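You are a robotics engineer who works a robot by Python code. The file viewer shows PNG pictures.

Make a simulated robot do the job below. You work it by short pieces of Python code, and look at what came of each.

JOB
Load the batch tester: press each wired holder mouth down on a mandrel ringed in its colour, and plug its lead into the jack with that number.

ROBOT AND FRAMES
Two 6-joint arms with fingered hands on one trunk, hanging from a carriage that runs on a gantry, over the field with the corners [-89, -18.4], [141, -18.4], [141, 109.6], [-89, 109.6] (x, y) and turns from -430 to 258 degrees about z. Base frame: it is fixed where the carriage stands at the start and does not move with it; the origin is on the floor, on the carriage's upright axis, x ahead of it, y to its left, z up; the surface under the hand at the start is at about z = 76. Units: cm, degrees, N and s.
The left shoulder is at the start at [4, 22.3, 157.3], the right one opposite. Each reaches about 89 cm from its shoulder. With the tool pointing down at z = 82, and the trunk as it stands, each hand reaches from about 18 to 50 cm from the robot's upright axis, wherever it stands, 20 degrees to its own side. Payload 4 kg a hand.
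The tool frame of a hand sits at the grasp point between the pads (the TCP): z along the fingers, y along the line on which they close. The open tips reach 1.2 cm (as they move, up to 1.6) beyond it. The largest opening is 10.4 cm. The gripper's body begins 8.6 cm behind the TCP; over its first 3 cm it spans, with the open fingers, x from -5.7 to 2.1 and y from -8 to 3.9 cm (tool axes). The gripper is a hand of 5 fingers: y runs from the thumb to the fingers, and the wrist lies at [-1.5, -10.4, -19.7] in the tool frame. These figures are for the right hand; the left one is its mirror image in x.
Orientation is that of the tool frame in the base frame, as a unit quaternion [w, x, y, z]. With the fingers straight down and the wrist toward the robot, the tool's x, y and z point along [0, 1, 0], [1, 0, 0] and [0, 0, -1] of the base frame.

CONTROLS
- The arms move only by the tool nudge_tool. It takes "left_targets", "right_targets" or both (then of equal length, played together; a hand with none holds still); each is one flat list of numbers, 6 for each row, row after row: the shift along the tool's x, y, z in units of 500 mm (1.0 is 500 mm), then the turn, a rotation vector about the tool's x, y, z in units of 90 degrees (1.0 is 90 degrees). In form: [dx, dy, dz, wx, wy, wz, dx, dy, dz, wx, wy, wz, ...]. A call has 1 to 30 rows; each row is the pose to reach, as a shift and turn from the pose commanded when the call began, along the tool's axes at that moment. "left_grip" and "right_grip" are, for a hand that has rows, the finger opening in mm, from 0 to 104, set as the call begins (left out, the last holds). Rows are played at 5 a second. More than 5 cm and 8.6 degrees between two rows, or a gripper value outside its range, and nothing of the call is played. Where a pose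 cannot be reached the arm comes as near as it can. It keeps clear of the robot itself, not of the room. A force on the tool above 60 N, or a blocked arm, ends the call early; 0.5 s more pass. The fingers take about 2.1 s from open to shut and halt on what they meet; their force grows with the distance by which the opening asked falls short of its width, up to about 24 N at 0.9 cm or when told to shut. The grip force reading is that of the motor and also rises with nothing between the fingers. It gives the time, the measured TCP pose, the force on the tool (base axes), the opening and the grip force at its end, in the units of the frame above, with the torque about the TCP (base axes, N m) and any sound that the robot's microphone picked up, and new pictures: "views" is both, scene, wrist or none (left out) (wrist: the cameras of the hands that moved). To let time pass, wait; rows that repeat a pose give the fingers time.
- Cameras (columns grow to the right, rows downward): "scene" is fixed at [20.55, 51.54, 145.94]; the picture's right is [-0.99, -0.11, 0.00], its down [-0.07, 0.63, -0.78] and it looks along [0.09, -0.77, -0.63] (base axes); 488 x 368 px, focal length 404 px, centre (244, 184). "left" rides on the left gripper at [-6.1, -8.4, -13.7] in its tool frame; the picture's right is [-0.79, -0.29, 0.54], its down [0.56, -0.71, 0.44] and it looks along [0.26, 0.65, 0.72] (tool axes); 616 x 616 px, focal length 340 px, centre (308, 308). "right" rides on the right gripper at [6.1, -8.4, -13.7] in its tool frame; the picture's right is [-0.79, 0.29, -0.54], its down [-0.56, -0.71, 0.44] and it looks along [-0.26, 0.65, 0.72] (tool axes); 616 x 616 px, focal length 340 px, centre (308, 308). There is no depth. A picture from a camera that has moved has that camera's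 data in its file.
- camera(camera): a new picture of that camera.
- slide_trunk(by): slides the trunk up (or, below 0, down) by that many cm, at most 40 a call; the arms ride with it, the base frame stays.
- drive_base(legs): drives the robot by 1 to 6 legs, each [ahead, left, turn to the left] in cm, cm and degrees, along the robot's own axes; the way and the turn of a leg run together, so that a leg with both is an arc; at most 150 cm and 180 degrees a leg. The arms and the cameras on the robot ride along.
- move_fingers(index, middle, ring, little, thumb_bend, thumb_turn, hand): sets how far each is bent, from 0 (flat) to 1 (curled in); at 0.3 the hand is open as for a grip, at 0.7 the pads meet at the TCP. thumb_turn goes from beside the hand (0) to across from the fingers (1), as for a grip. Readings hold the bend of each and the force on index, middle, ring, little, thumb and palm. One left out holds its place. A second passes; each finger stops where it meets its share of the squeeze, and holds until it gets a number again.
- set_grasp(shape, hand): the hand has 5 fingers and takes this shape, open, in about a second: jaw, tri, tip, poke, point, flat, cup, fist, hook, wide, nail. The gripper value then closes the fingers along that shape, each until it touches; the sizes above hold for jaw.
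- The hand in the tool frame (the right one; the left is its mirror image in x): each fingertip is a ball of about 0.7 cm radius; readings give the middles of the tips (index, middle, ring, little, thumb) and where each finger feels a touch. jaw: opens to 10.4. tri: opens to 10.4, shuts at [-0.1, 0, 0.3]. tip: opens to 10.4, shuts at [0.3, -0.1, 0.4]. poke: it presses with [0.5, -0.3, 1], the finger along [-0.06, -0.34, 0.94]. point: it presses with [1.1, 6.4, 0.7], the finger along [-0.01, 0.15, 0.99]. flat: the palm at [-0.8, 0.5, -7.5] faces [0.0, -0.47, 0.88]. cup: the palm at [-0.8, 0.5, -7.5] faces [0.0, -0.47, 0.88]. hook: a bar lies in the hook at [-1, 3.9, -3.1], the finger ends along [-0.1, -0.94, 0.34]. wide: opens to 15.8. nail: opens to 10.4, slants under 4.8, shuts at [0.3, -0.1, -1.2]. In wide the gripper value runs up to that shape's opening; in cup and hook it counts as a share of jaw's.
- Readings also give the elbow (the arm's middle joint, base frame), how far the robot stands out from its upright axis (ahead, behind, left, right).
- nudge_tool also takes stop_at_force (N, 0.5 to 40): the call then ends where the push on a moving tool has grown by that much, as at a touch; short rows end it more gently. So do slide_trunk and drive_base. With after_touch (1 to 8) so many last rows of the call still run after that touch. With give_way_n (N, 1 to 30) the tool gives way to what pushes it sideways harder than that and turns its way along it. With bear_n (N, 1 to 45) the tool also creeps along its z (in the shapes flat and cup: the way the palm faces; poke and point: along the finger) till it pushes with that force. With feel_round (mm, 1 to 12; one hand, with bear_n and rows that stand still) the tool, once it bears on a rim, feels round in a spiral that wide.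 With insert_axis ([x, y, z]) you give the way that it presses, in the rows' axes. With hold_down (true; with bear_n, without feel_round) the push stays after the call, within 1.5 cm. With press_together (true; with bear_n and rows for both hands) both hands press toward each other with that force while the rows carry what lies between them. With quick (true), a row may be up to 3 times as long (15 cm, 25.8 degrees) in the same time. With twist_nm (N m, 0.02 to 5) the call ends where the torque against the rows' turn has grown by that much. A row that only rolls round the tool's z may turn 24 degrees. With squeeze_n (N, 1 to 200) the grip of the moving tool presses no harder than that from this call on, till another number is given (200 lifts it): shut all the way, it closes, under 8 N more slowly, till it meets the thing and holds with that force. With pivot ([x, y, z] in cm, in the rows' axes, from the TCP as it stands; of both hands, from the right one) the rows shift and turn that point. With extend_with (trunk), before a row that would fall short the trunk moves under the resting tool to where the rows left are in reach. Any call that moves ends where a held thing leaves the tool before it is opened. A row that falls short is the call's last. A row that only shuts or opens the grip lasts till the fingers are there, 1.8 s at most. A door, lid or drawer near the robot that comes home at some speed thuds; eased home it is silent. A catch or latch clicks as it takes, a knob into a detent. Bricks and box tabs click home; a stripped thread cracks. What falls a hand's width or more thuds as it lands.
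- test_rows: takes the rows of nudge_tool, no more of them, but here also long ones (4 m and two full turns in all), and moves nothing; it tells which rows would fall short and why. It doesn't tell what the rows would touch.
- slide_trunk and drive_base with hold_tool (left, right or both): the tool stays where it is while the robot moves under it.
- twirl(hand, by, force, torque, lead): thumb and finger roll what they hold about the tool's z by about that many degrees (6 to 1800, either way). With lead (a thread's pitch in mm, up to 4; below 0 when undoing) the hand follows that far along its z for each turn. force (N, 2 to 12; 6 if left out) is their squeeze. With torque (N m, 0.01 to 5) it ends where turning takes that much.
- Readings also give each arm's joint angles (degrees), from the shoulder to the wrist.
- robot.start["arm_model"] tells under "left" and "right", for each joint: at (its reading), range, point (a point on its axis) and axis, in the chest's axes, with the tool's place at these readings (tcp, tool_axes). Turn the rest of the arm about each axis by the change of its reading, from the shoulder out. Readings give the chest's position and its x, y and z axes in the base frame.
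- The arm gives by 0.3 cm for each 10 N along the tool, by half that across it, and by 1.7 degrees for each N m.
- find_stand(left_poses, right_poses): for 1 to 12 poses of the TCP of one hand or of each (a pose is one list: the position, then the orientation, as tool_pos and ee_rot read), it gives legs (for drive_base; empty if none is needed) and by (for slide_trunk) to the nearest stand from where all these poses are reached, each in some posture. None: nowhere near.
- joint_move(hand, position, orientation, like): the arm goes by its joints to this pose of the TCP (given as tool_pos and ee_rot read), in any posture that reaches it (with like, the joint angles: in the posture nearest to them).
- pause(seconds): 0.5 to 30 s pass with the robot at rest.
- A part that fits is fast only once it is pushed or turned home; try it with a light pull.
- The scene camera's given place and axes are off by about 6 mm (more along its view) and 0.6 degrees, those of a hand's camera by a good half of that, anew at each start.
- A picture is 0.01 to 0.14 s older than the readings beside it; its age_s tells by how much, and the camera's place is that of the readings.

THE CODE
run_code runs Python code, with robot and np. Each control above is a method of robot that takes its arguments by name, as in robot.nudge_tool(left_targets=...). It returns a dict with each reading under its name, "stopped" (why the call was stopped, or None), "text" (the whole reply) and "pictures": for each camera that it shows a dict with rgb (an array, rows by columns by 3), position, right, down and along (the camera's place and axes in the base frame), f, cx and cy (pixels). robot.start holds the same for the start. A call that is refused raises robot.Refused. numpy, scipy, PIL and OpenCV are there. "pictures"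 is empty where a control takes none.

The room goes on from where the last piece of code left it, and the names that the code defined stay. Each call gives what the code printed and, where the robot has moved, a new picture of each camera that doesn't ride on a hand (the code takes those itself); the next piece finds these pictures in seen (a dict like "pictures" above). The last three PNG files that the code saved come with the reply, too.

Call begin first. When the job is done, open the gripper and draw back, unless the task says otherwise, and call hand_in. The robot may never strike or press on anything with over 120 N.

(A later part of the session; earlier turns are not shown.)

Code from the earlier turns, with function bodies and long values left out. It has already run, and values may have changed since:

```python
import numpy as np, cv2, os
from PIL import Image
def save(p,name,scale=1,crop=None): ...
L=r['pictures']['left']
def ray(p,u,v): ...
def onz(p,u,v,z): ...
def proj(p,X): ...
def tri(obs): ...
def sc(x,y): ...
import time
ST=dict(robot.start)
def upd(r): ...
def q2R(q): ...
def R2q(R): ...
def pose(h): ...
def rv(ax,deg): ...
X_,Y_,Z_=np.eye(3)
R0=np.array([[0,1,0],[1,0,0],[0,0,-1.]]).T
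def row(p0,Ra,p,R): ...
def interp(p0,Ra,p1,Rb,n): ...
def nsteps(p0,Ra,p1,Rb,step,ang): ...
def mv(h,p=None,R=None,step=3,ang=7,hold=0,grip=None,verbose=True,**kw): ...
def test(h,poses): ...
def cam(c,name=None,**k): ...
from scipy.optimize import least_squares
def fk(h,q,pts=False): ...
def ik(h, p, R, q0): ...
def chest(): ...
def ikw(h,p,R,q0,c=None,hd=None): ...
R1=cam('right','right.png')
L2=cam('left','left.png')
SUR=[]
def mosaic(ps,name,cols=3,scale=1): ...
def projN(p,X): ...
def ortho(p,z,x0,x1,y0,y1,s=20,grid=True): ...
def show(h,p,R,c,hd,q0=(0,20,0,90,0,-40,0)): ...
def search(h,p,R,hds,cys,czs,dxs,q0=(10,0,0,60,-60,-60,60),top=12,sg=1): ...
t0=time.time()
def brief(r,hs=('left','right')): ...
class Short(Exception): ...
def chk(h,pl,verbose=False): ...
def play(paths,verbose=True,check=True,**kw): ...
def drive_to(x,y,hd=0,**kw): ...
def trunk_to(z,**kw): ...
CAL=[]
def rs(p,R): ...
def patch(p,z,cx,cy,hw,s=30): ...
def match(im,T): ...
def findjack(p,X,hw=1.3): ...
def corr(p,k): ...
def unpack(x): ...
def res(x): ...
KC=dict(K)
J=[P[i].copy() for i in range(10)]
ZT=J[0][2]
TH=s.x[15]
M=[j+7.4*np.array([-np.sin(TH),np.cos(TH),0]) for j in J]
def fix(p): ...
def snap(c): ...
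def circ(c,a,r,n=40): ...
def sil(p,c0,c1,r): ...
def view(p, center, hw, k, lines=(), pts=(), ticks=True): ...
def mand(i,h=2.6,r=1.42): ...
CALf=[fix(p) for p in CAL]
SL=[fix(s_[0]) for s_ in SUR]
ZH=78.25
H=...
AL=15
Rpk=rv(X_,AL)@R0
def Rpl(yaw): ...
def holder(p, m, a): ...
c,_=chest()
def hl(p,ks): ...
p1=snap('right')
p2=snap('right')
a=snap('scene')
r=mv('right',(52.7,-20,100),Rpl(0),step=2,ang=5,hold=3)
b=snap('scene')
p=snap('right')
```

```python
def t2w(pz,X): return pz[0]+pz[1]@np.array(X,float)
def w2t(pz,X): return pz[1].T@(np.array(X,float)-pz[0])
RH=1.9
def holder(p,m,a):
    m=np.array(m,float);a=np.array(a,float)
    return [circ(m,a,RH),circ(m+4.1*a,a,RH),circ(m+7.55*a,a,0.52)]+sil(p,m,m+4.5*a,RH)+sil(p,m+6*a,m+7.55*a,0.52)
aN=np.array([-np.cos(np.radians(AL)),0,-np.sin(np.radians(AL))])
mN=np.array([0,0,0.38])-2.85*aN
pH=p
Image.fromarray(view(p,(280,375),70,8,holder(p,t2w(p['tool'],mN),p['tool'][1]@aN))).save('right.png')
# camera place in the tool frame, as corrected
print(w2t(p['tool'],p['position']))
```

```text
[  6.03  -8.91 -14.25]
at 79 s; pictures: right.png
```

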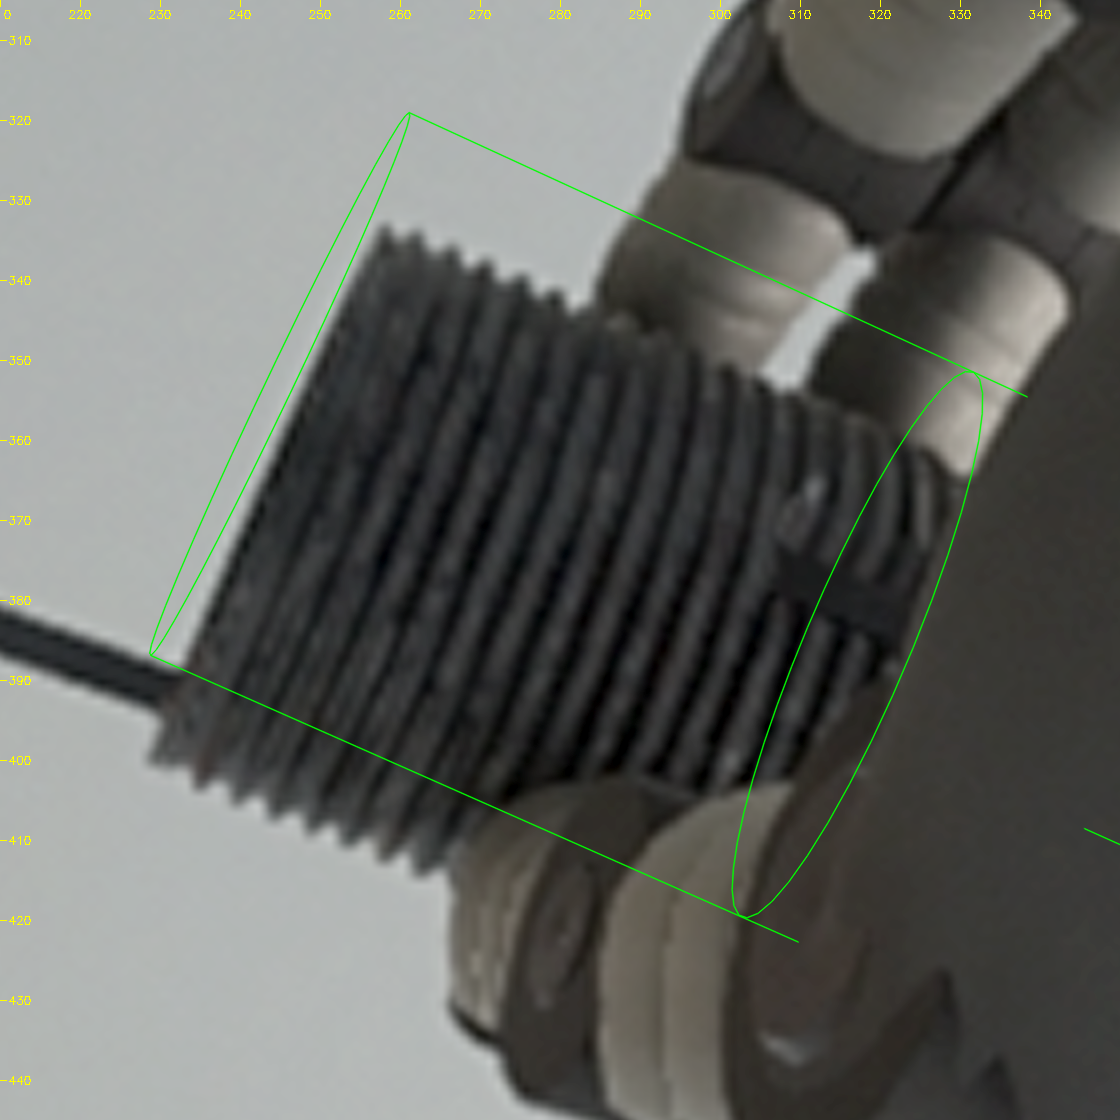

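```python
def polyd(P2,q):
    a=P2[:-1];b=P2[1:];d=b-a;t=np.clip(((q-a)*d).sum(1)/(d*d).sum(1),0,1); return np.linalg.norm(a+d*t[:,None]-q,axis=1).min()
def lined(A,B,q):
    d=(B-A)/np.linalg.norm(B-A); return d[0]*(q[1]-A[1])-d[1]*(q[0]-A[0])
def hpose(x):
    nN=np.cross(aN,Y_) # lateral n
    c=np.array([0,0,0.38])+x[0]*Y_+x[1]*nN
    a=aN+np.tan(np.radians(x[3]))*Y_+np.tan(np.radians(x[4]))*nN; a/=np.linalg.norm(a)
    return c-x[2]*a,a
def fit_holder(p,up,lo,mouth,ymid=-0.15):
    def f(x):
        m,a=hpose(x); mw=t2w(p['tool'],m); aw=p['tool'][1]@a
        ss=[projN(p,q) for q in sil(p,mw,mw+4*aw,x[5])]; ss.sort(key=lambda q:q[0,1])
        e=[lined(*ss[0],np.array(q)) for q in up]+[lined(*ss[1],np.array(q)) for q in lo]
        C=projN(p,circ(mw,aw,x[5],90)); d=ss[0][0]-ss[0][1]; d/=np.linalg.norm(d)
        e+=[polyd(C,np.array(q)) for q in mouth]
        return np.r_[np.array(e)/0.5,(x[0]-ymid)/0.1,x[1]/0.25,x[3]/8,x[4]/3,(x[5]-1.9)/0.05]
    s=least_squares(f,[ymid,0,2.75,0,0,1.9]); print('y,n,axial,tilt y,tilt n,r',s.x,'res',s.fun); return hpose(s.x)
m,a=fit_holder(pH,[(258,333.3),(266.5,335.8),(279.5,341.3),(308,353.5),(321,358.5)],[(229,400.3),(244.5,407.3),(262.5,414.5)],[(255,338.5),(243,366.5),(234,387.5)])
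print(m,a)
def ball(p,c,r): return circ(c,p['position']-c,r)
q=CALf[2]; q0=fix(dict(R1,tool=(np.array([37.97,-28.1,115.04]),q2R([0,0.706,0.708,-0.001]))))
tips0=[[1.07,5.84,0.29],[-1.06,5.91,0.41],[-0.04,-5.87,0.24]]
mosaic([view(pH,(280,375),70,5,holder(pH,t2w(pH['tool'],m),pH['tool'][1]@a)+[(ball(pH,t2w(pH['tool'],t),0.7),(255,0,0)) for t in [[0.63,1.98,0.4],[-0.96,2.16,0.35],[0.04,-2.42,0.29]]]),
 view(q0,(330,290),70,5,[ball(q0,t2w(q0['tool'],t),0.7) for t in tips0]),view(q0,(260,500),70,5,[ball(q0,t2w(q0['tool'],t),0.7) for t in tips0])],'right.png',3)
```

```text
y,n,axial,tilt y,tilt n,r [-0.32 -0.6   2.7   2.09  0.56  1.89] res [ 1.28 -0.6  -0.38  0.37 -0.34 -1.13  0.55  0.77  0.22  0.42  0.19 -1.72 -2.4   0.26  0.19 -0.27]
[ 2.45 -0.42  1.68] [-0.96  0.04 -0.27]
at 79 s; pictures: none, as the robot has not moved
```

```python
print(os.listdir('.'), os.path.getmtime('right.png'), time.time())
Image.open('right.png').save('a1.png')
```

```text
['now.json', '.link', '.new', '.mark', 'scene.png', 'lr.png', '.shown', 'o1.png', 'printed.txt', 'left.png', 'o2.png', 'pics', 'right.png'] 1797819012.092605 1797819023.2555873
at 79 s; pictures: none, as the robot has not moved
```

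```python
Image.open('right.png').resize((1800,600)).save('a2.png')
```

```text
at 79 s; pictures: a2.png
```

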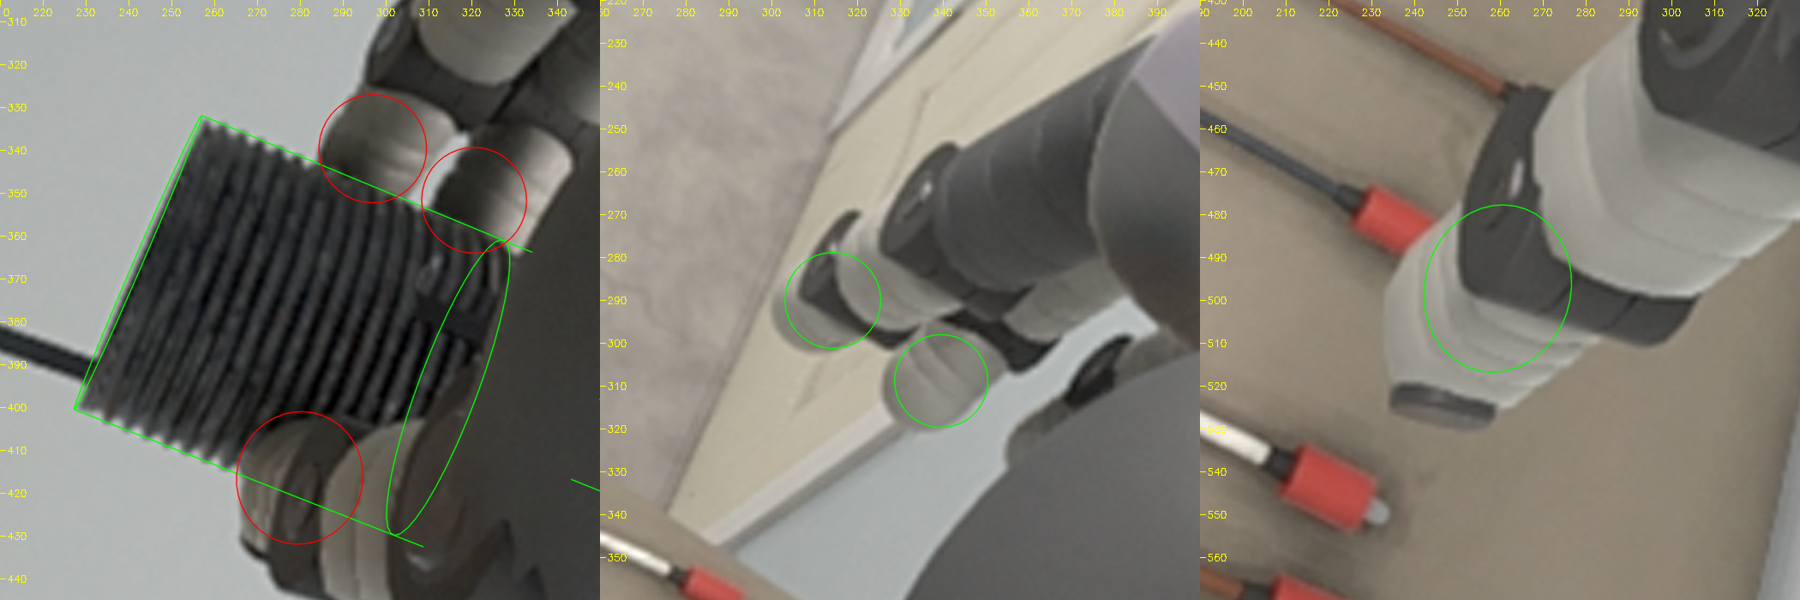

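```python
def align(R,a,to=Z_):
    v=R@a; ax=np.cross(v,to); ang=np.degrees(np.arctan2(np.linalg.norm(ax),v@to))
    return (rv(ax,ang) if ang>1e-3 else np.eye(3))@R
HM,HA=m,a
def hold_pose(i,h,yaw=20,off=(0,0)):
    R=align(Rpl(yaw),HA); return M[i]+[off[0],off[1],h]-R@HM,R
drive_to(5,45)
pp,RR=hold_pose(0,14)
r=mv('right',pp,RR,step=2,hold=4)
p1=snap('right'); s1=snap('scene')
pp,RR=hold_pose(0,9)
r=mv('right',pp,RR,step=1,hold=4)
p2=snap('right'); s2=snap('scene')
mosaic([view(q,(200,330),200,2.2,mand(0,2.2,1.5)) for q in(p1,p2)],'a1.png',2)
mosaic([view(q,(110,220),100,4) for q in(s1,s2)],'a2.png',2)
```

```text
base [5.15, 45.04, 140.16] 0.0 None
t=82.8 stop=None
  right: p=[58.01, 6.19, 98.0] F=[0.1, 0.21, -0.64] T=[0.02, 0.03, 0.01] w=2.59 gf=24.4 ff=[10.8, 10.6, 0.1, 0.0, 21.6, 0.0] j=[-2, 2, 0, 84, -80, -31, 8]
  !! right_touch: [[0.77, 1.59, 0.53], [-0.98, 1.81, 0.5], None, None, [0.0, -1.76, 0.39]]
t=84.8 stop=None
  right: p=[57.77, 6.12, 93.13] F=[0.32, 0.11, -0.2] T=[-0.03, 0.0, -0.01] w=2.53 gf=24.0 ff=[10.3, 11.5, 0.0, 0.0, 22.0, 0.1] j=[-2, 5, 0, 74, -93, -30, 27]
  !! right_touch: [[0.73, 1.6, 0.44], [-1.1, 1.89, 0.49], None, None, [-0.14, -1.84, 0.41]]
at 85 s; pictures: scene, a1.png, a2.png
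```

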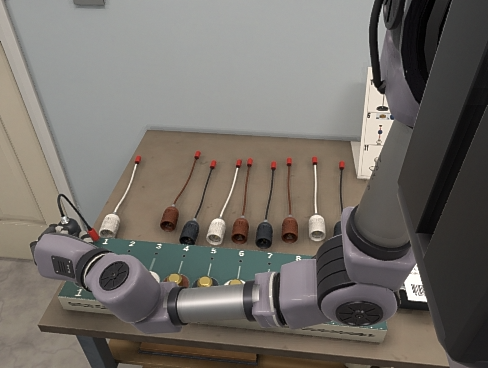

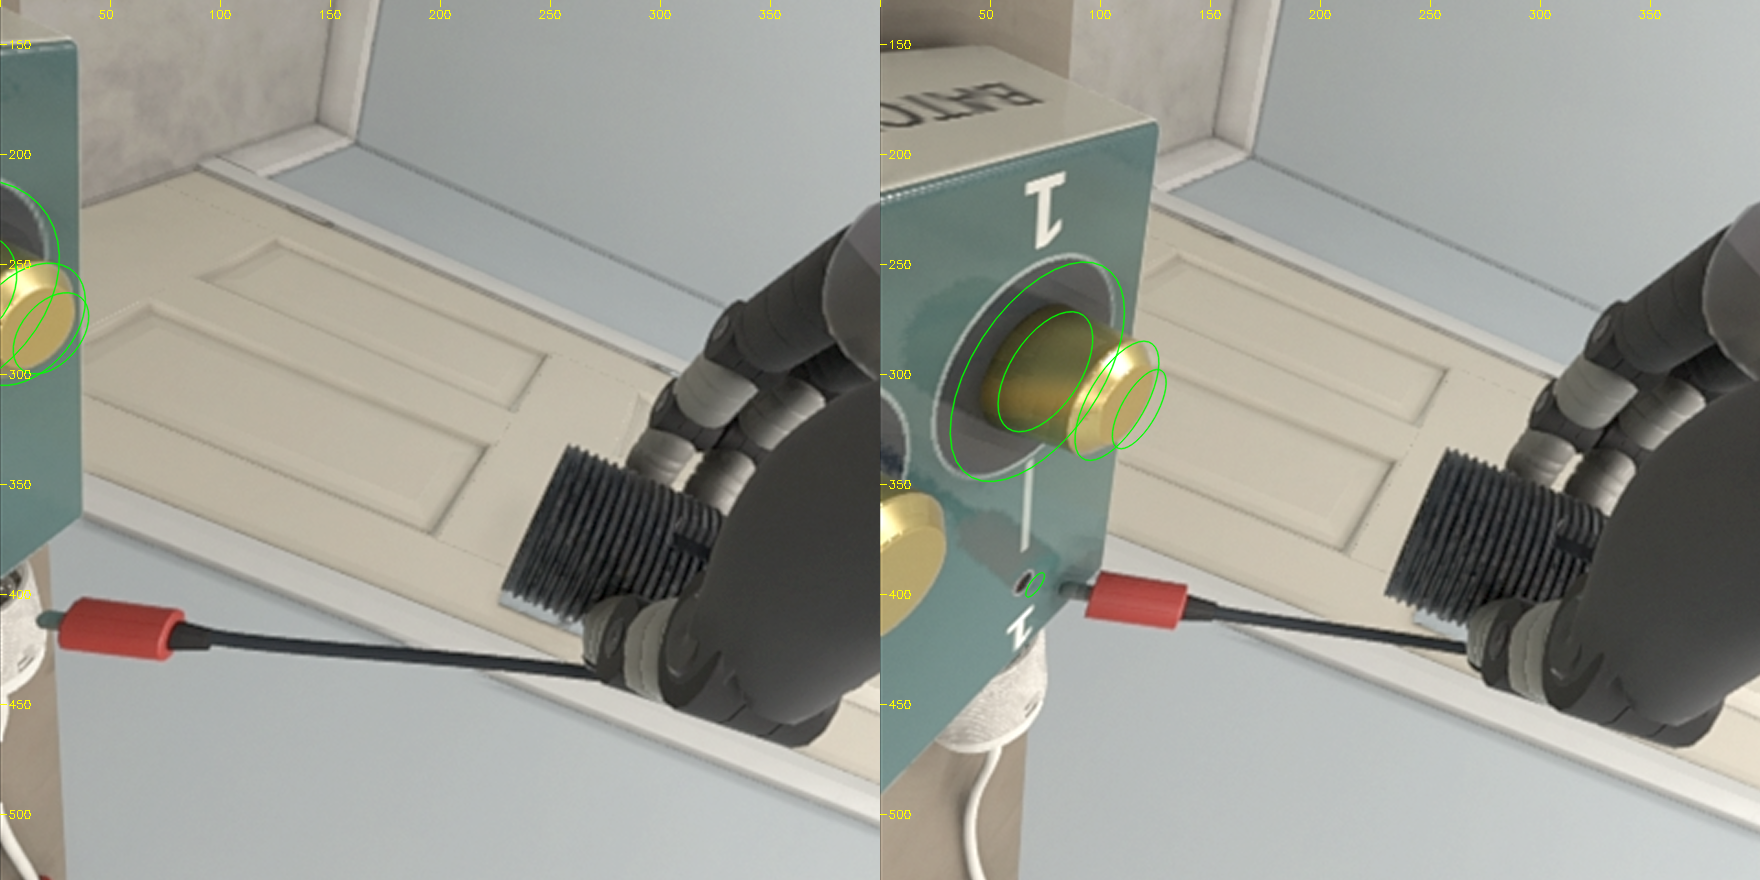

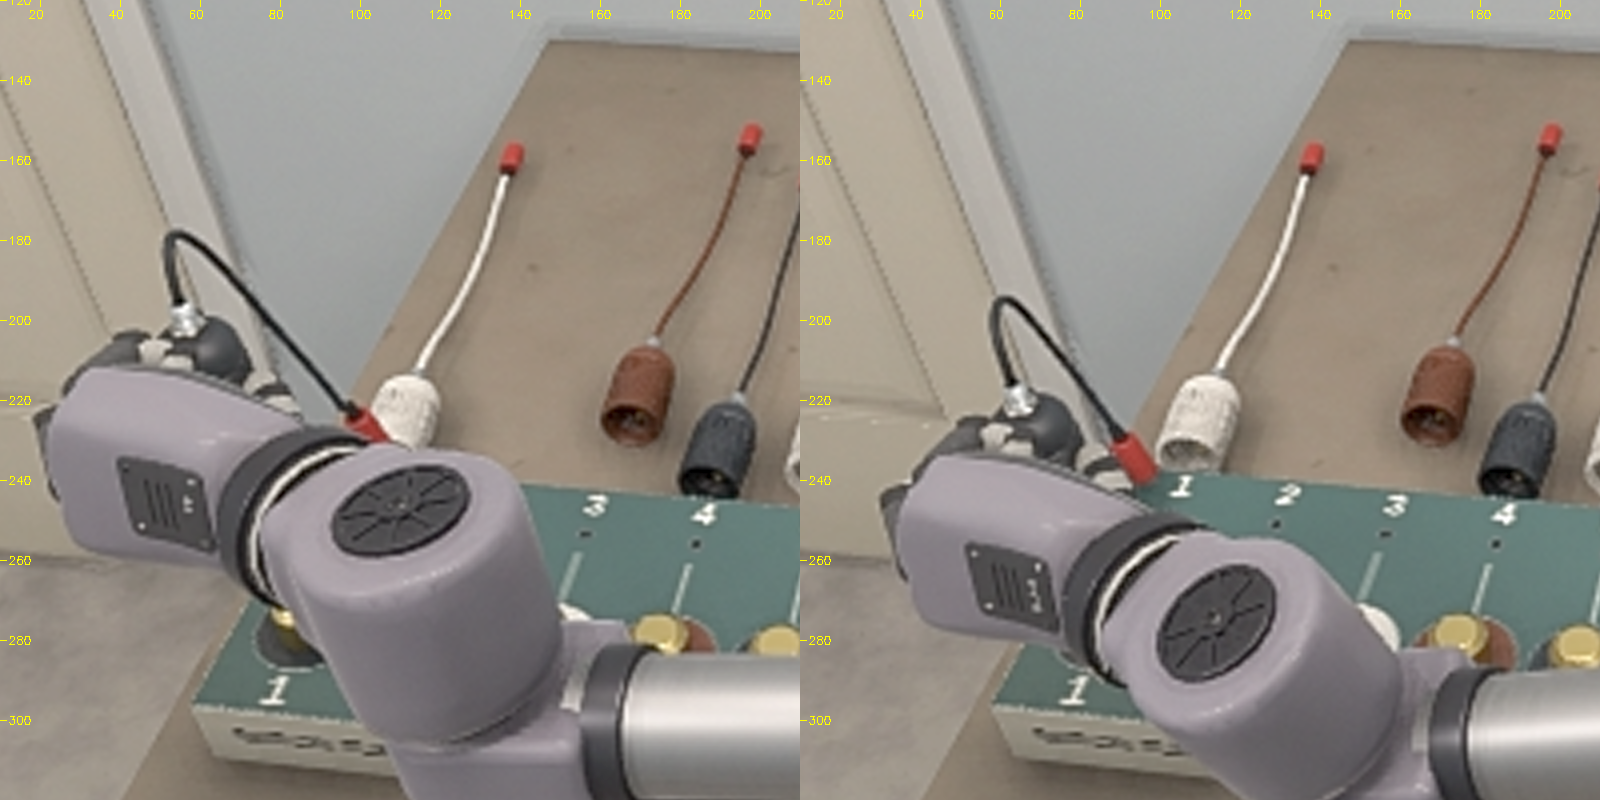

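```python
def fitsave(arr,name):
    im=Image.fromarray(arr); f=min(1,1900/im.width,1400/im.height)
    if f<1: im=im.resize((int(im.width*f),int(im.height*f)),Image.LANCZOS)
    im.save(name)
def mosaic(ps,name,cols=3):
    ims=[np.asarray(p['rgb'] if isinstance(p,dict) else p).astype(np.uint8) for p in ps]
    while len(ims)%cols: ims.append(np.zeros_like(ims[0]))
    fitsave(np.vstack([np.hstack(ims[i:i+cols]) for i in range(0,len(ims),cols)]),name)
C2=[p1,p2]
for h,yaw,off in((11,20,(-5,2)),(11,35,(-7,0)),(11,5,(-5,3))):
    pp,RR=hold_pose(0,h,yaw,off); mv('right',pp,RR,step=1,ang=3,hold=3,verbose=False); C2.append(snap('right'))
# templates: front numerals, back numerals, from near-top views
TP={}
def feat(i,k): return J[i]+{1:11.4,2:-2.25}[k]*np.array([-np.sin(TH),np.cos(TH),0])
for i in range(10):
    for k in(1,2):
        X=feat(i,k); c=[q for q in SL+CALf[:2]+CALf[4:] if patch(q,ZT,X[0],X[1],1.3)[1]]
        c=[q for q in c if q['c']=='left'] or c
        q=min(c,key=lambda q:np.linalg.norm(q['position']-X)); TP[i,k]=patch(q,ZT,X[0],X[1],1.0)[0].astype(np.float32)[...,1]
def detect(p,thr=0.72,hw=0.9,maxd=45):
    out=[]
    for i in range(10):
        if np.linalg.norm(J[i]-p['position'])>maxd: continue
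        f=findjack(p,J[i],0.6+hw)
        if f and f[0]>thr: out.append(((i,0),projN(p,f[1]),f[0]))
        for k in(1,2):
            X=feat(i,k); im,ok=patch(p,ZT,X[0],X[1],1.0+hw)
            if ok and (X-p['position'])@p['along']>3:
                s_,dx,dy=match(im,TP[i,k])
                if s_>thr+0.08: out.append(((i,k),projN(p,X+[dx,dy,0]),s_))
    return out
RAW=[s_[0] for s_ in SUR]+[L,L2]+CAL+[s_[1] for s_ in SUR]+[q['raw'] for q in C2]
def calibrate(RAW,verbose=True):
    O=[]
    for vi,q in enumerate(RAW): O+=[(vi,k,uv) for k,uv,s_ in detect(corr(q,KC[q['c']]))]
    keys=sorted({k for _,k,_ in O if k[1]>0}); nV=len(RAW)
    def unp(x):
        Kk={'left':x[0:6],'right':x[6:12]}; x0,y0,z,th=x[12:16]
        Pk={(i,0):np.array([x0-6*i*np.cos(th),y0-6*i*np.sin(th),z]) for i in range(10)}
        for n,k in enumerate(keys): Pk[k]=np.array([*x[16+2*n:18+2*n],z])
        return Kk,Pk,x[16+2*len(keys):].reshape(nV,3)
    def rs_(x):
        Kk,Pk,D=unp(x); V=[corr(q,Kk[q['c']]) for q in RAW]
        return np.r_[np.concatenate([projN(V[vi],Pk[k]-D[vi])-uv for vi,k,uv in O])/0.4,x[:12]/0.35,D.ravel()/0.06]
    x0=np.r_[KC['left'],KC['right'],J[0],TH,np.concatenate([feat(*k)[:2] for k in keys]),np.zeros(3*nV)]
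    s=least_squares(rs_,x0,loss='soft_l1',max_nfev=30); Kk,Pk,D=unp(s.x)
    e=rs_(s.x)[:2*len(O)].reshape(-1,2)*0.4
    print(Kk,s.x[12:16]*[1,1,1,57.3],'median err',np.median(np.linalg.norm(e,axis=1)))
    if verbose:
        for vi in range(nV):
            k=[j for j,o in enumerate(O) if o[0]==vi]
            if k: print(vi,RAW[vi]['c'],len(k),D[vi],np.round(np.linalg.norm(e[k],axis=1).max(),1))
    return Kk,[Pk[i,0] for i in range(10)],s.x[15]
t0=time.time(); Kn,Jn,THn=calibrate(RAW); print(time.time()-t0)
mosaic([view(q,(150,330),150,2,sum([mand(i,2.2,1.5) for i in range(4)],[])) for q in C2[2:]],'a1.png',3)
```

```text
Traceback (most recent call last):
  File "code26", line 20, in <module>
    q=min(c,key=lambda q:np.linalg.norm(q['position']-X)); TP[i,k]=patch(q,ZT,X[0],X[1],1.0)[0].astype(np.float32)[...,1]
ValueError: min() iterable argument is empty
at 91 s; pictures: scene
```

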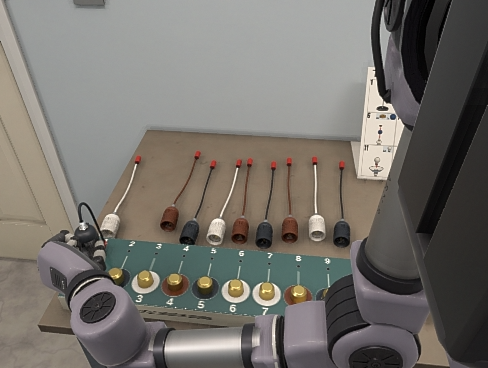

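```python
for i in range(10):
    for k in(1,2):
        X=feat(i,k); c=[q for q in SL if patch(q,ZT,X[0],X[1],1.0)[1]] or SL
        q=min(c,key=lambda q:np.linalg.norm(q['position']-X)); TP[i,k]=patch(q,ZT,X[0],X[1],1.0)[0].astype(np.float32)[...,1]
def detect(p,thr=0.72,hw=0.9,maxd=45):
    out=[]
    for i in range(10):
        if np.linalg.norm(J[i]-p['position'])>maxd: continue
        f=findjack(p,J[i],0.6+hw)
        if f and f[0]>thr: out.append(((i,0),projN(p,f[1]),f[0]))
        for k in(1,2):
            X=feat(i,k); im,ok=patch(p,ZT,X[0],X[1],1.0+hw)
            if ok and (X-p['position'])@p['along']>3:
                s_,dx,dy=match(im,TP[i,k])
                if s_>thr+0.08: out.append(((i,k),projN(p,X+[dx,dy,0]),s_))
    return out
RAW=[s_[0] for s_ in SUR]+[L,L2]+CAL+[s_[1] for s_ in SUR]+[q['raw'] for q in C2]
def calibrate(RAW,verbose=True):
    O=[]
    for vi,q in enumerate(RAW): O+=[(vi,k,uv) for k,uv,s_ in detect(corr(q,KC[q['c']]))]
    keys=sorted({k for _,k,_ in O if k[1]>0}); nV=len(RAW)
    def unp(x):
        Kk={'left':x[0:6],'right':x[6:12]}; x0,y0,z,th=x[12:16]
        Pk={(i,0):np.array([x0-6*i*np.cos(th),y0-6*i*np.sin(th),z]) for i in range(10)}
        for n,k in enumerate(keys): Pk[k]=np.array([*x[16+2*n:18+2*n],z])
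        return Kk,Pk,x[16+2*len(keys):].reshape(nV,3)
    def rs_(x):
        Kk,Pk,D=unp(x); V=[corr(q,Kk[q['c']]) for q in RAW]
        return np.r_[np.concatenate([projN(V[vi],Pk[k]-D[vi])-uv for vi,k,uv in O])/0.4,x[:12]/0.35,D.ravel()/0.06]
    x0=np.r_[KC['left'],KC['right'],J[0],TH,np.concatenate([feat(*k)[:2] for k in keys]),np.zeros(3*nV)]
    s=least_squares(rs_,x0,loss='soft_l1',max_nfev=30); Kk,Pk,D=unp(s.x)
    e=rs_(s.x)[:2*len(O)].reshape(-1,2)*0.4
    print(Kk,s.x[12:16]*[1,1,1,57.3],'median err',np.median(np.linalg.norm(e,axis=1)))
    if verbose:
        for vi in range(nV):
            k=[j for j,o in enumerate(O) if o[0]==vi]
            if k: print(vi,RAW[vi]['c'],len(k),D[vi],np.round(np.linalg.norm(e[k],axis=1).max(),1))
    return Kk,[Pk[i,0] for i in range(10)],s.x[15]
t0=time.time(); Kn,Jn,THn=calibrate(RAW); print(time.time()-t0)
mosaic([view(q,(150,330),150,2,sum([mand(i,2.2,1.5) for i in range(4)],[])) for q in C2[2:]],'a1.png',3)
```

```text
{'left': array([-0.09, -0.  ,  0.25, -0.08,  0.01,  0.03]), 'right': array([ 0.27, -0.  , -0.53,  0.04,  0.15,  0.21])} [57.92 -2.37 81.01 -0.49] median err 0.1319974112482008
0 left 6 [ 0.02 -0.09 -0.01] 0.2
1 left 12 [-0.03  0.03  0.01] 0.4
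2 left 15 [-0.07  0.03  0.01] 0.3
3 left 15 [0.03 0.08 0.  ] 0.3
4 left 14 [ 0.02  0.06 -0.01] 0.3
5 left 3 [-0.   -0.05  0.01] 0.3
6 left 10 [ 0.01 -0.08 -0.02] 0.2
7 right 16 [-0.08  0.14  0.  ] 0.3
8 right 18 [ 0.07 -0.05  0.03] 0.3
9 right 7 [-0.13 -0.02 -0.04] 0.2
10 right 8 [ 0.01 -0.03  0.  ] 0.3
11 right 11 [-0.02  0.07 -0.07] 0.4
12 right 9 [-0.12  0.01  0.01] 0.4
14 right 1 [ 0.07 -0.01  0.04] 0.2
15 right 1 [ 0.03 -0.03  0.  ] 0.1
19 right 3 [ 0.02  0.   -0.02] 0.4
20 right 4 [-0.03 -0.05  0.01] 0.3
21 right 5 [ 0.01  0.06 -0.  ] 0.3
22 right 3 [ 0.07 -0.01  0.01] 0.5
4.833718538284302
at 91 s; pictures: a1.png
```

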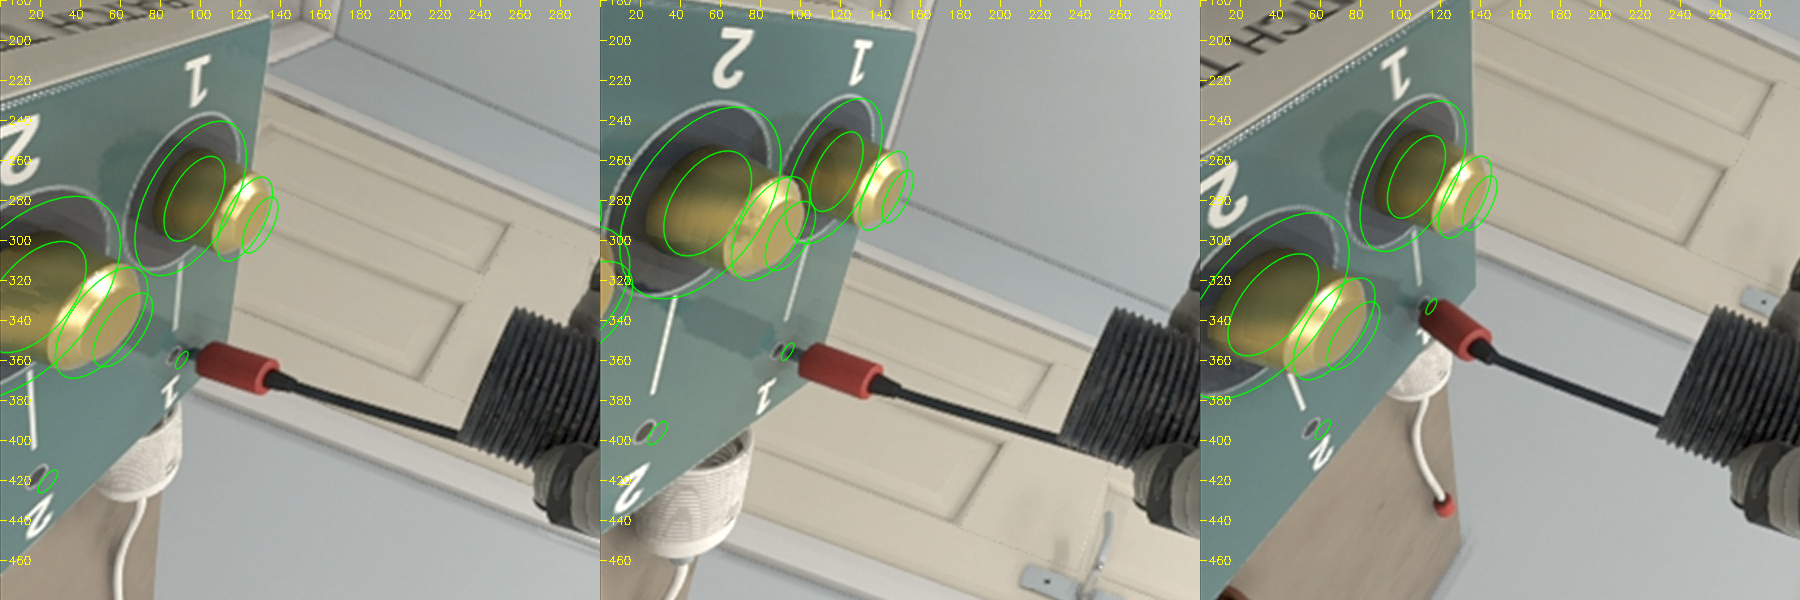

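```python
KC.update(Kn); J=Jn; TH=THn; ZT=J[0][2]; M=[j+7.4*np.array([-np.sin(TH),np.cos(TH),0]) for j in J]; ZH=77.9
def refix(p): return fix(p['raw'])
pH=refix(pH)
HM,HA=fit_holder(pH,[(258,333.3),(266.5,335.8),(279.5,341.3),(308,353.5),(321,358.5)],[(229,400.3),(244.5,407.3),(262.5,414.5)],[(255,338.5),(243,366.5),(234,387.5)])
print(HM,HA)
pp,RR=hold_pose(0,14,10,(-5,2)); mv('right',pp,RR,step=0.8,verbose=False)
pp,RR=hold_pose(0,14,10,(-4.5,-8)); mv('right',pp,RR,step=0.6,hold=10,verbose=False)
p1=snap('right'); s1=snap('scene')
pp,RR=hold_pose(0,8,10,(-4.5,-8)); mv('right',pp,RR,step=0.6,hold=3)
p2=snap('right'); s2=snap('scene')
mosaic([view(q,(200,330),200,2.2,sum([mand(i,2.2,1.5) for i in range(2)],[])) for q in(p1,p2)],'a1.png',2)
mosaic([view(q,(110,220),100,4) for q in(s1,s2)],'a2.png',2)
```

```text
y,n,axial,tilt y,tilt n,r [-0.31 -0.6   2.71  2.11  0.72  1.87] res [ 1.31 -0.58 -0.36  0.37 -0.33 -1.15  0.51  0.72  0.22  0.44  0.21 -1.58 -2.41  0.26  0.24 -0.62]
[ 2.45 -0.41  1.7 ] [-0.96  0.04 -0.27]
t=101.0 stop=None
  right: p=[53.78, -1.85, 91.78] F=[-0.04, 0.26, -0.49] T=[0.02, -0.03, -0.01] w=2.58 gf=24.2 ff=[11.1, 10.1, 0.1, 0.0, 21.4, 0.0] j=[-4, 11, 0, 72, -87, -38, 31]
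  !! right_touch: [[0.72, 1.57, 0.47], [-1.02, 1.82, 0.47], None, None, [-0.06, -1.84, 0.38]]
at 101 s; pictures: scene, a1.png, a2.png
```

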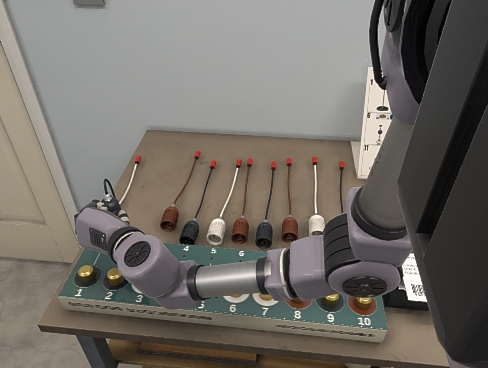

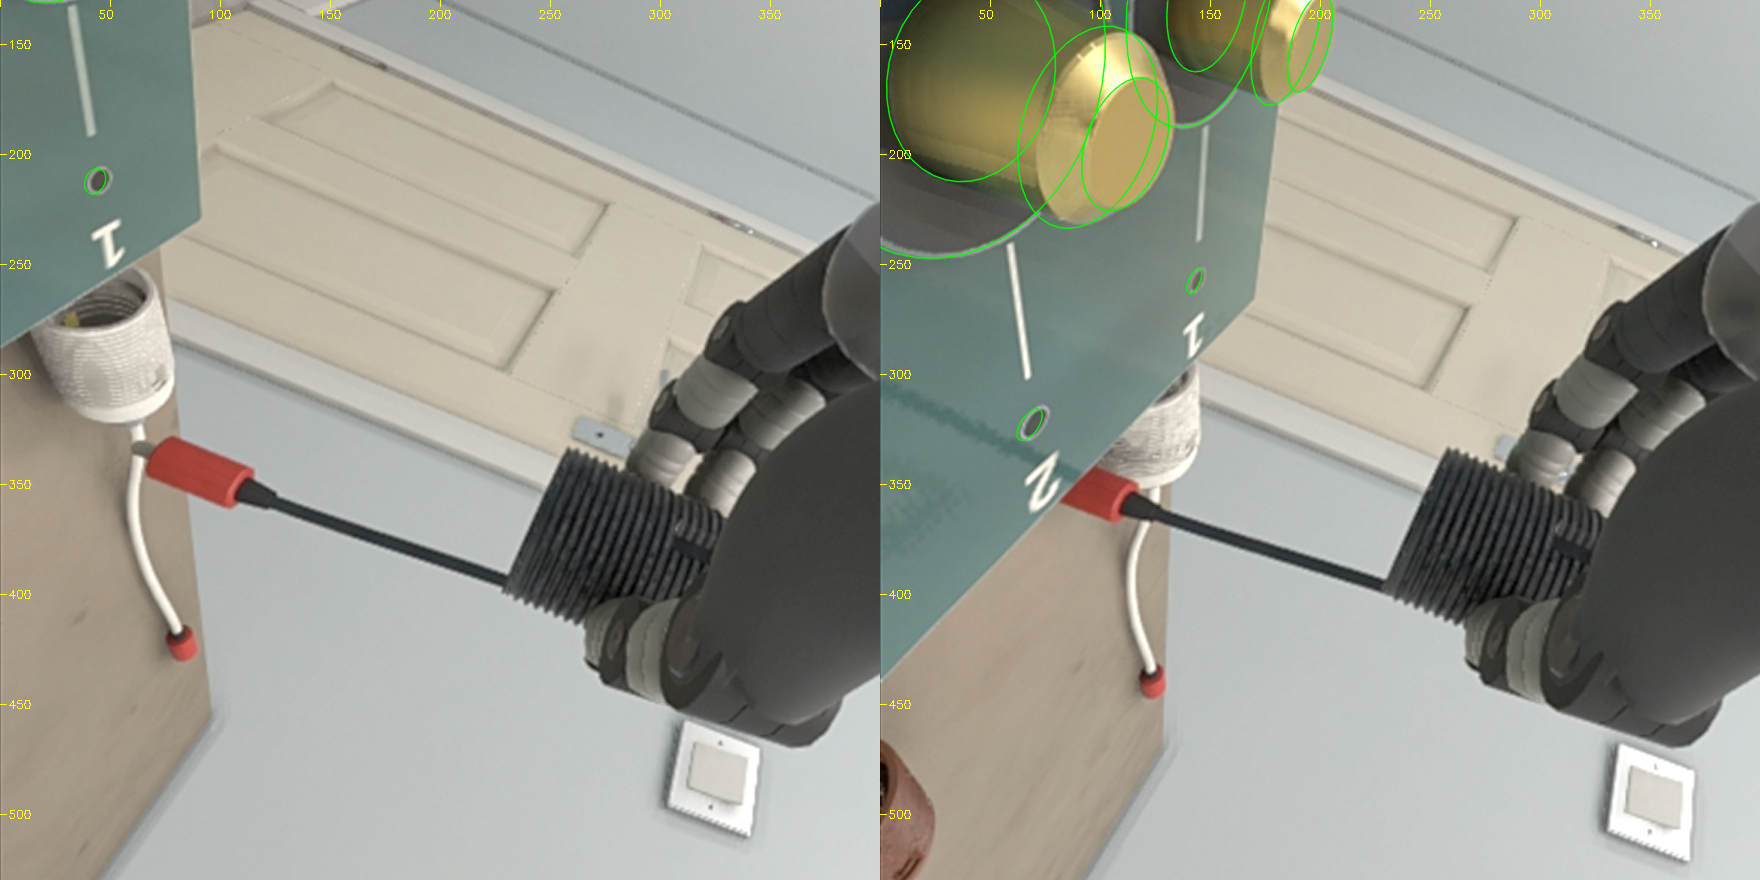

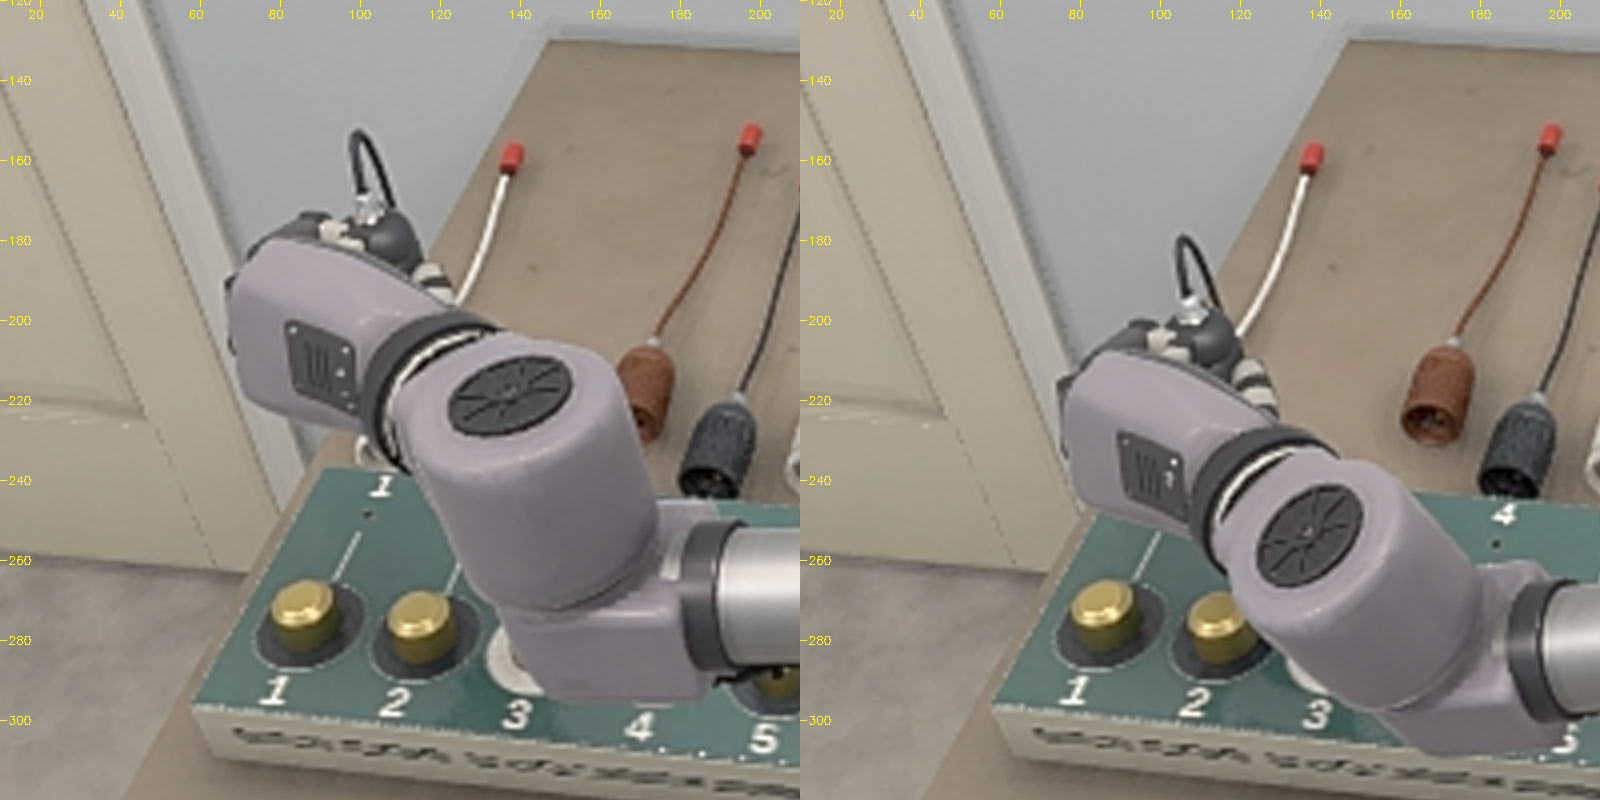

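```python
pp,RR=hold_pose(0,5.5,15,(-3,-4)); mv('right',pp,RR,step=0.6,verbose=False)
pp,RR=hold_pose(0,4.5,20,(0,0)); mv('right',pp,RR,step=0.6,verbose=False)
pp,RR=hold_pose(0,2.9,20,(0,0)); mv('right',pp,RR,step=0.6,hold=3,stop_at_force=4)
p1=snap('right'); s1=snap('scene')
def hov(p): return [(l,(255,0,255)) for l in holder(p,t2w(p['tool'],HM),p['tool'][1]@HA)]
print(t2w(p1['tool'],HM)-M[0],p1['tool'][1]@HA)
mosaic([view(p1,(230,390),110,4,mand(0,2.2,1.5)+hov(p1)),view(s1,(110,250),110,4)],'a1.png',2)
```

```text
t=106.8 stop=None
  right: p=[57.99, 5.87, 86.85] F=[0.22, 0.32, -0.77] T=[0.04, 0.04, -0.01] w=2.58 gf=24.1 ff=[10.8, 10.4, 0.1, 0.0, 21.4, 0.1] j=[2, 6, 0, 59, -111, -32, 50]
  !! right_touch: [[0.69, 1.53, 0.44], [-0.99, 1.85, 0.44], None, None, [0.05, -1.85, 0.35]]
[ 0.06 -0.16  3.  ] [-0. -0.  1.]
at 107 s; pictures: scene, a1.png
```

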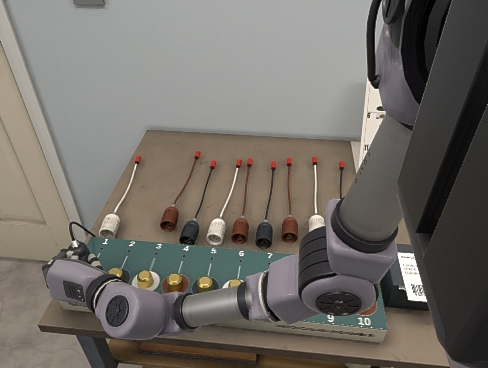

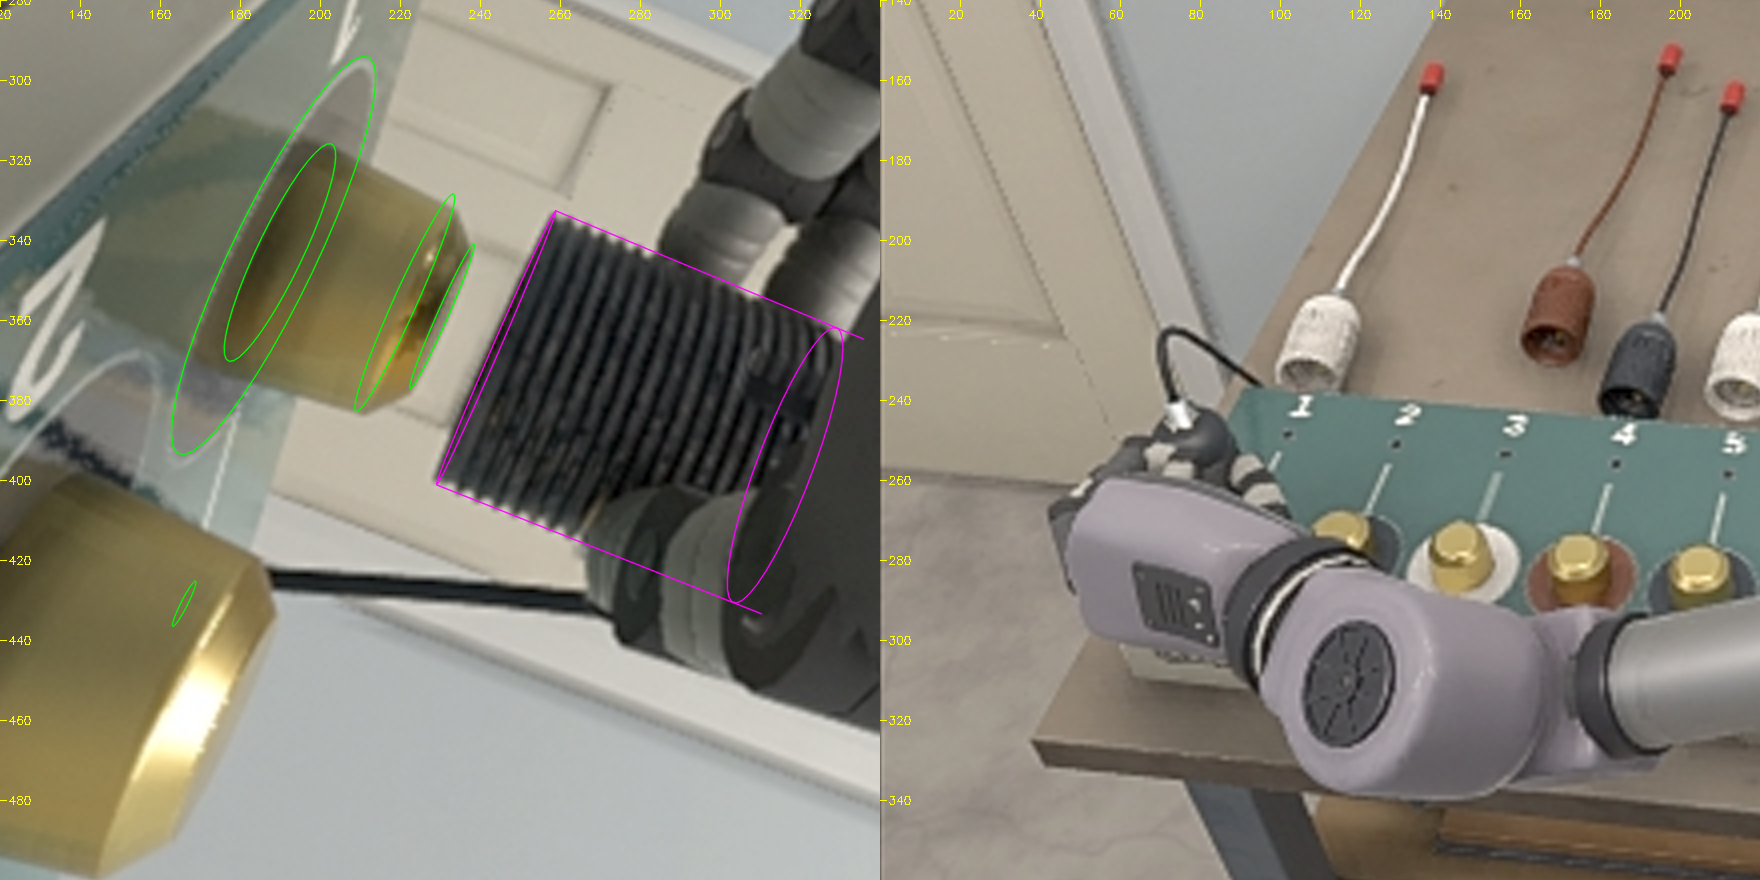

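```python
def F(r,h='right'): return np.array(r.get(h+'_mean force',r[h+'_force']))
def mouth(): return t2w(pose('right'),HM)
for h in np.arange(2.4,-0.1,-0.3):
    pp,RR=hold_pose(0,h,20,(0,0)); r=mv('right',pp,RR,step=0.3,hold=3,stop_at_force=8,verbose=False)
    print(round(h,1),mouth()-M[0],F(r),ST['right_torque'],ST['right_finger forces'],r['stopped'],[ (k,v) for k,v in r.items() if 'sound' in k or 'hear' in k])
    if r['stopped'] or np.linalg.norm(F(r))>7: break
p1=snap('right')
mosaic([view(p1,(230,390),110,4,mand(0,2.2,1.5)+hov(p1))],'a1.png',1)
```

```text
2.4 [-0.11 -0.03  2.39] [ 0.17 -0.17 -0.43] [0.05, 0.02, -0.01] [10.8, 10.4, 0.1, 0.0, 21.5, 0.0] None []
2.1 [0.06 0.08 2.04] [-0.3   0.15 -0.34] [0.03, 0.0, 0.01] [10.7, 10.4, 0.1, 0.0, 21.4, 0.1] None []
1.8 [ 0.03 -0.03  1.75] [-0.38 -0.07 -0.37] [0.02, 0.03, 0.01] [10.9, 10.4, 0.0, 0.0, 21.4, 0.0] None []
1.5 [-0.05  0.02  1.6 ] [-0.07 -0.4  -0.7 ] [0.0, 0.04, -0.01] [10.7, 10.4, 0.0, 0.0, 21.4, 0.0] None []
1.2 [ 0.08 -0.04  1.04] [-0.99 -0.15  2.34] [0.01, 0.03, -0.01] [10.8, 9.2, 0.0, 0.0, 21.3, 0.0] None []
0.9 [ 0.07 -0.01  1.  ] [-1.06 -0.39  2.47] [-0.04, 0.03, -0.01] [10.7, 9.3, 0.1, 0.1, 21.3, 0.0] None []
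0.6 [-0.17  0.09  0.65] [-0.01  0.41  2.57] [-0.02, -0.03, 0.02] [11.0, 9.4, 0.0, 0.1, 20.5, 0.0] None []
0.3 [-0.01  0.08  0.52] [-3.19  1.73  6.76] [-0.05, 0.02, -0.05] [10.3, 10.0, 0.0, 0.0, 23.4, 0.0] None []
at 116 s; pictures: scene, a1.png
```

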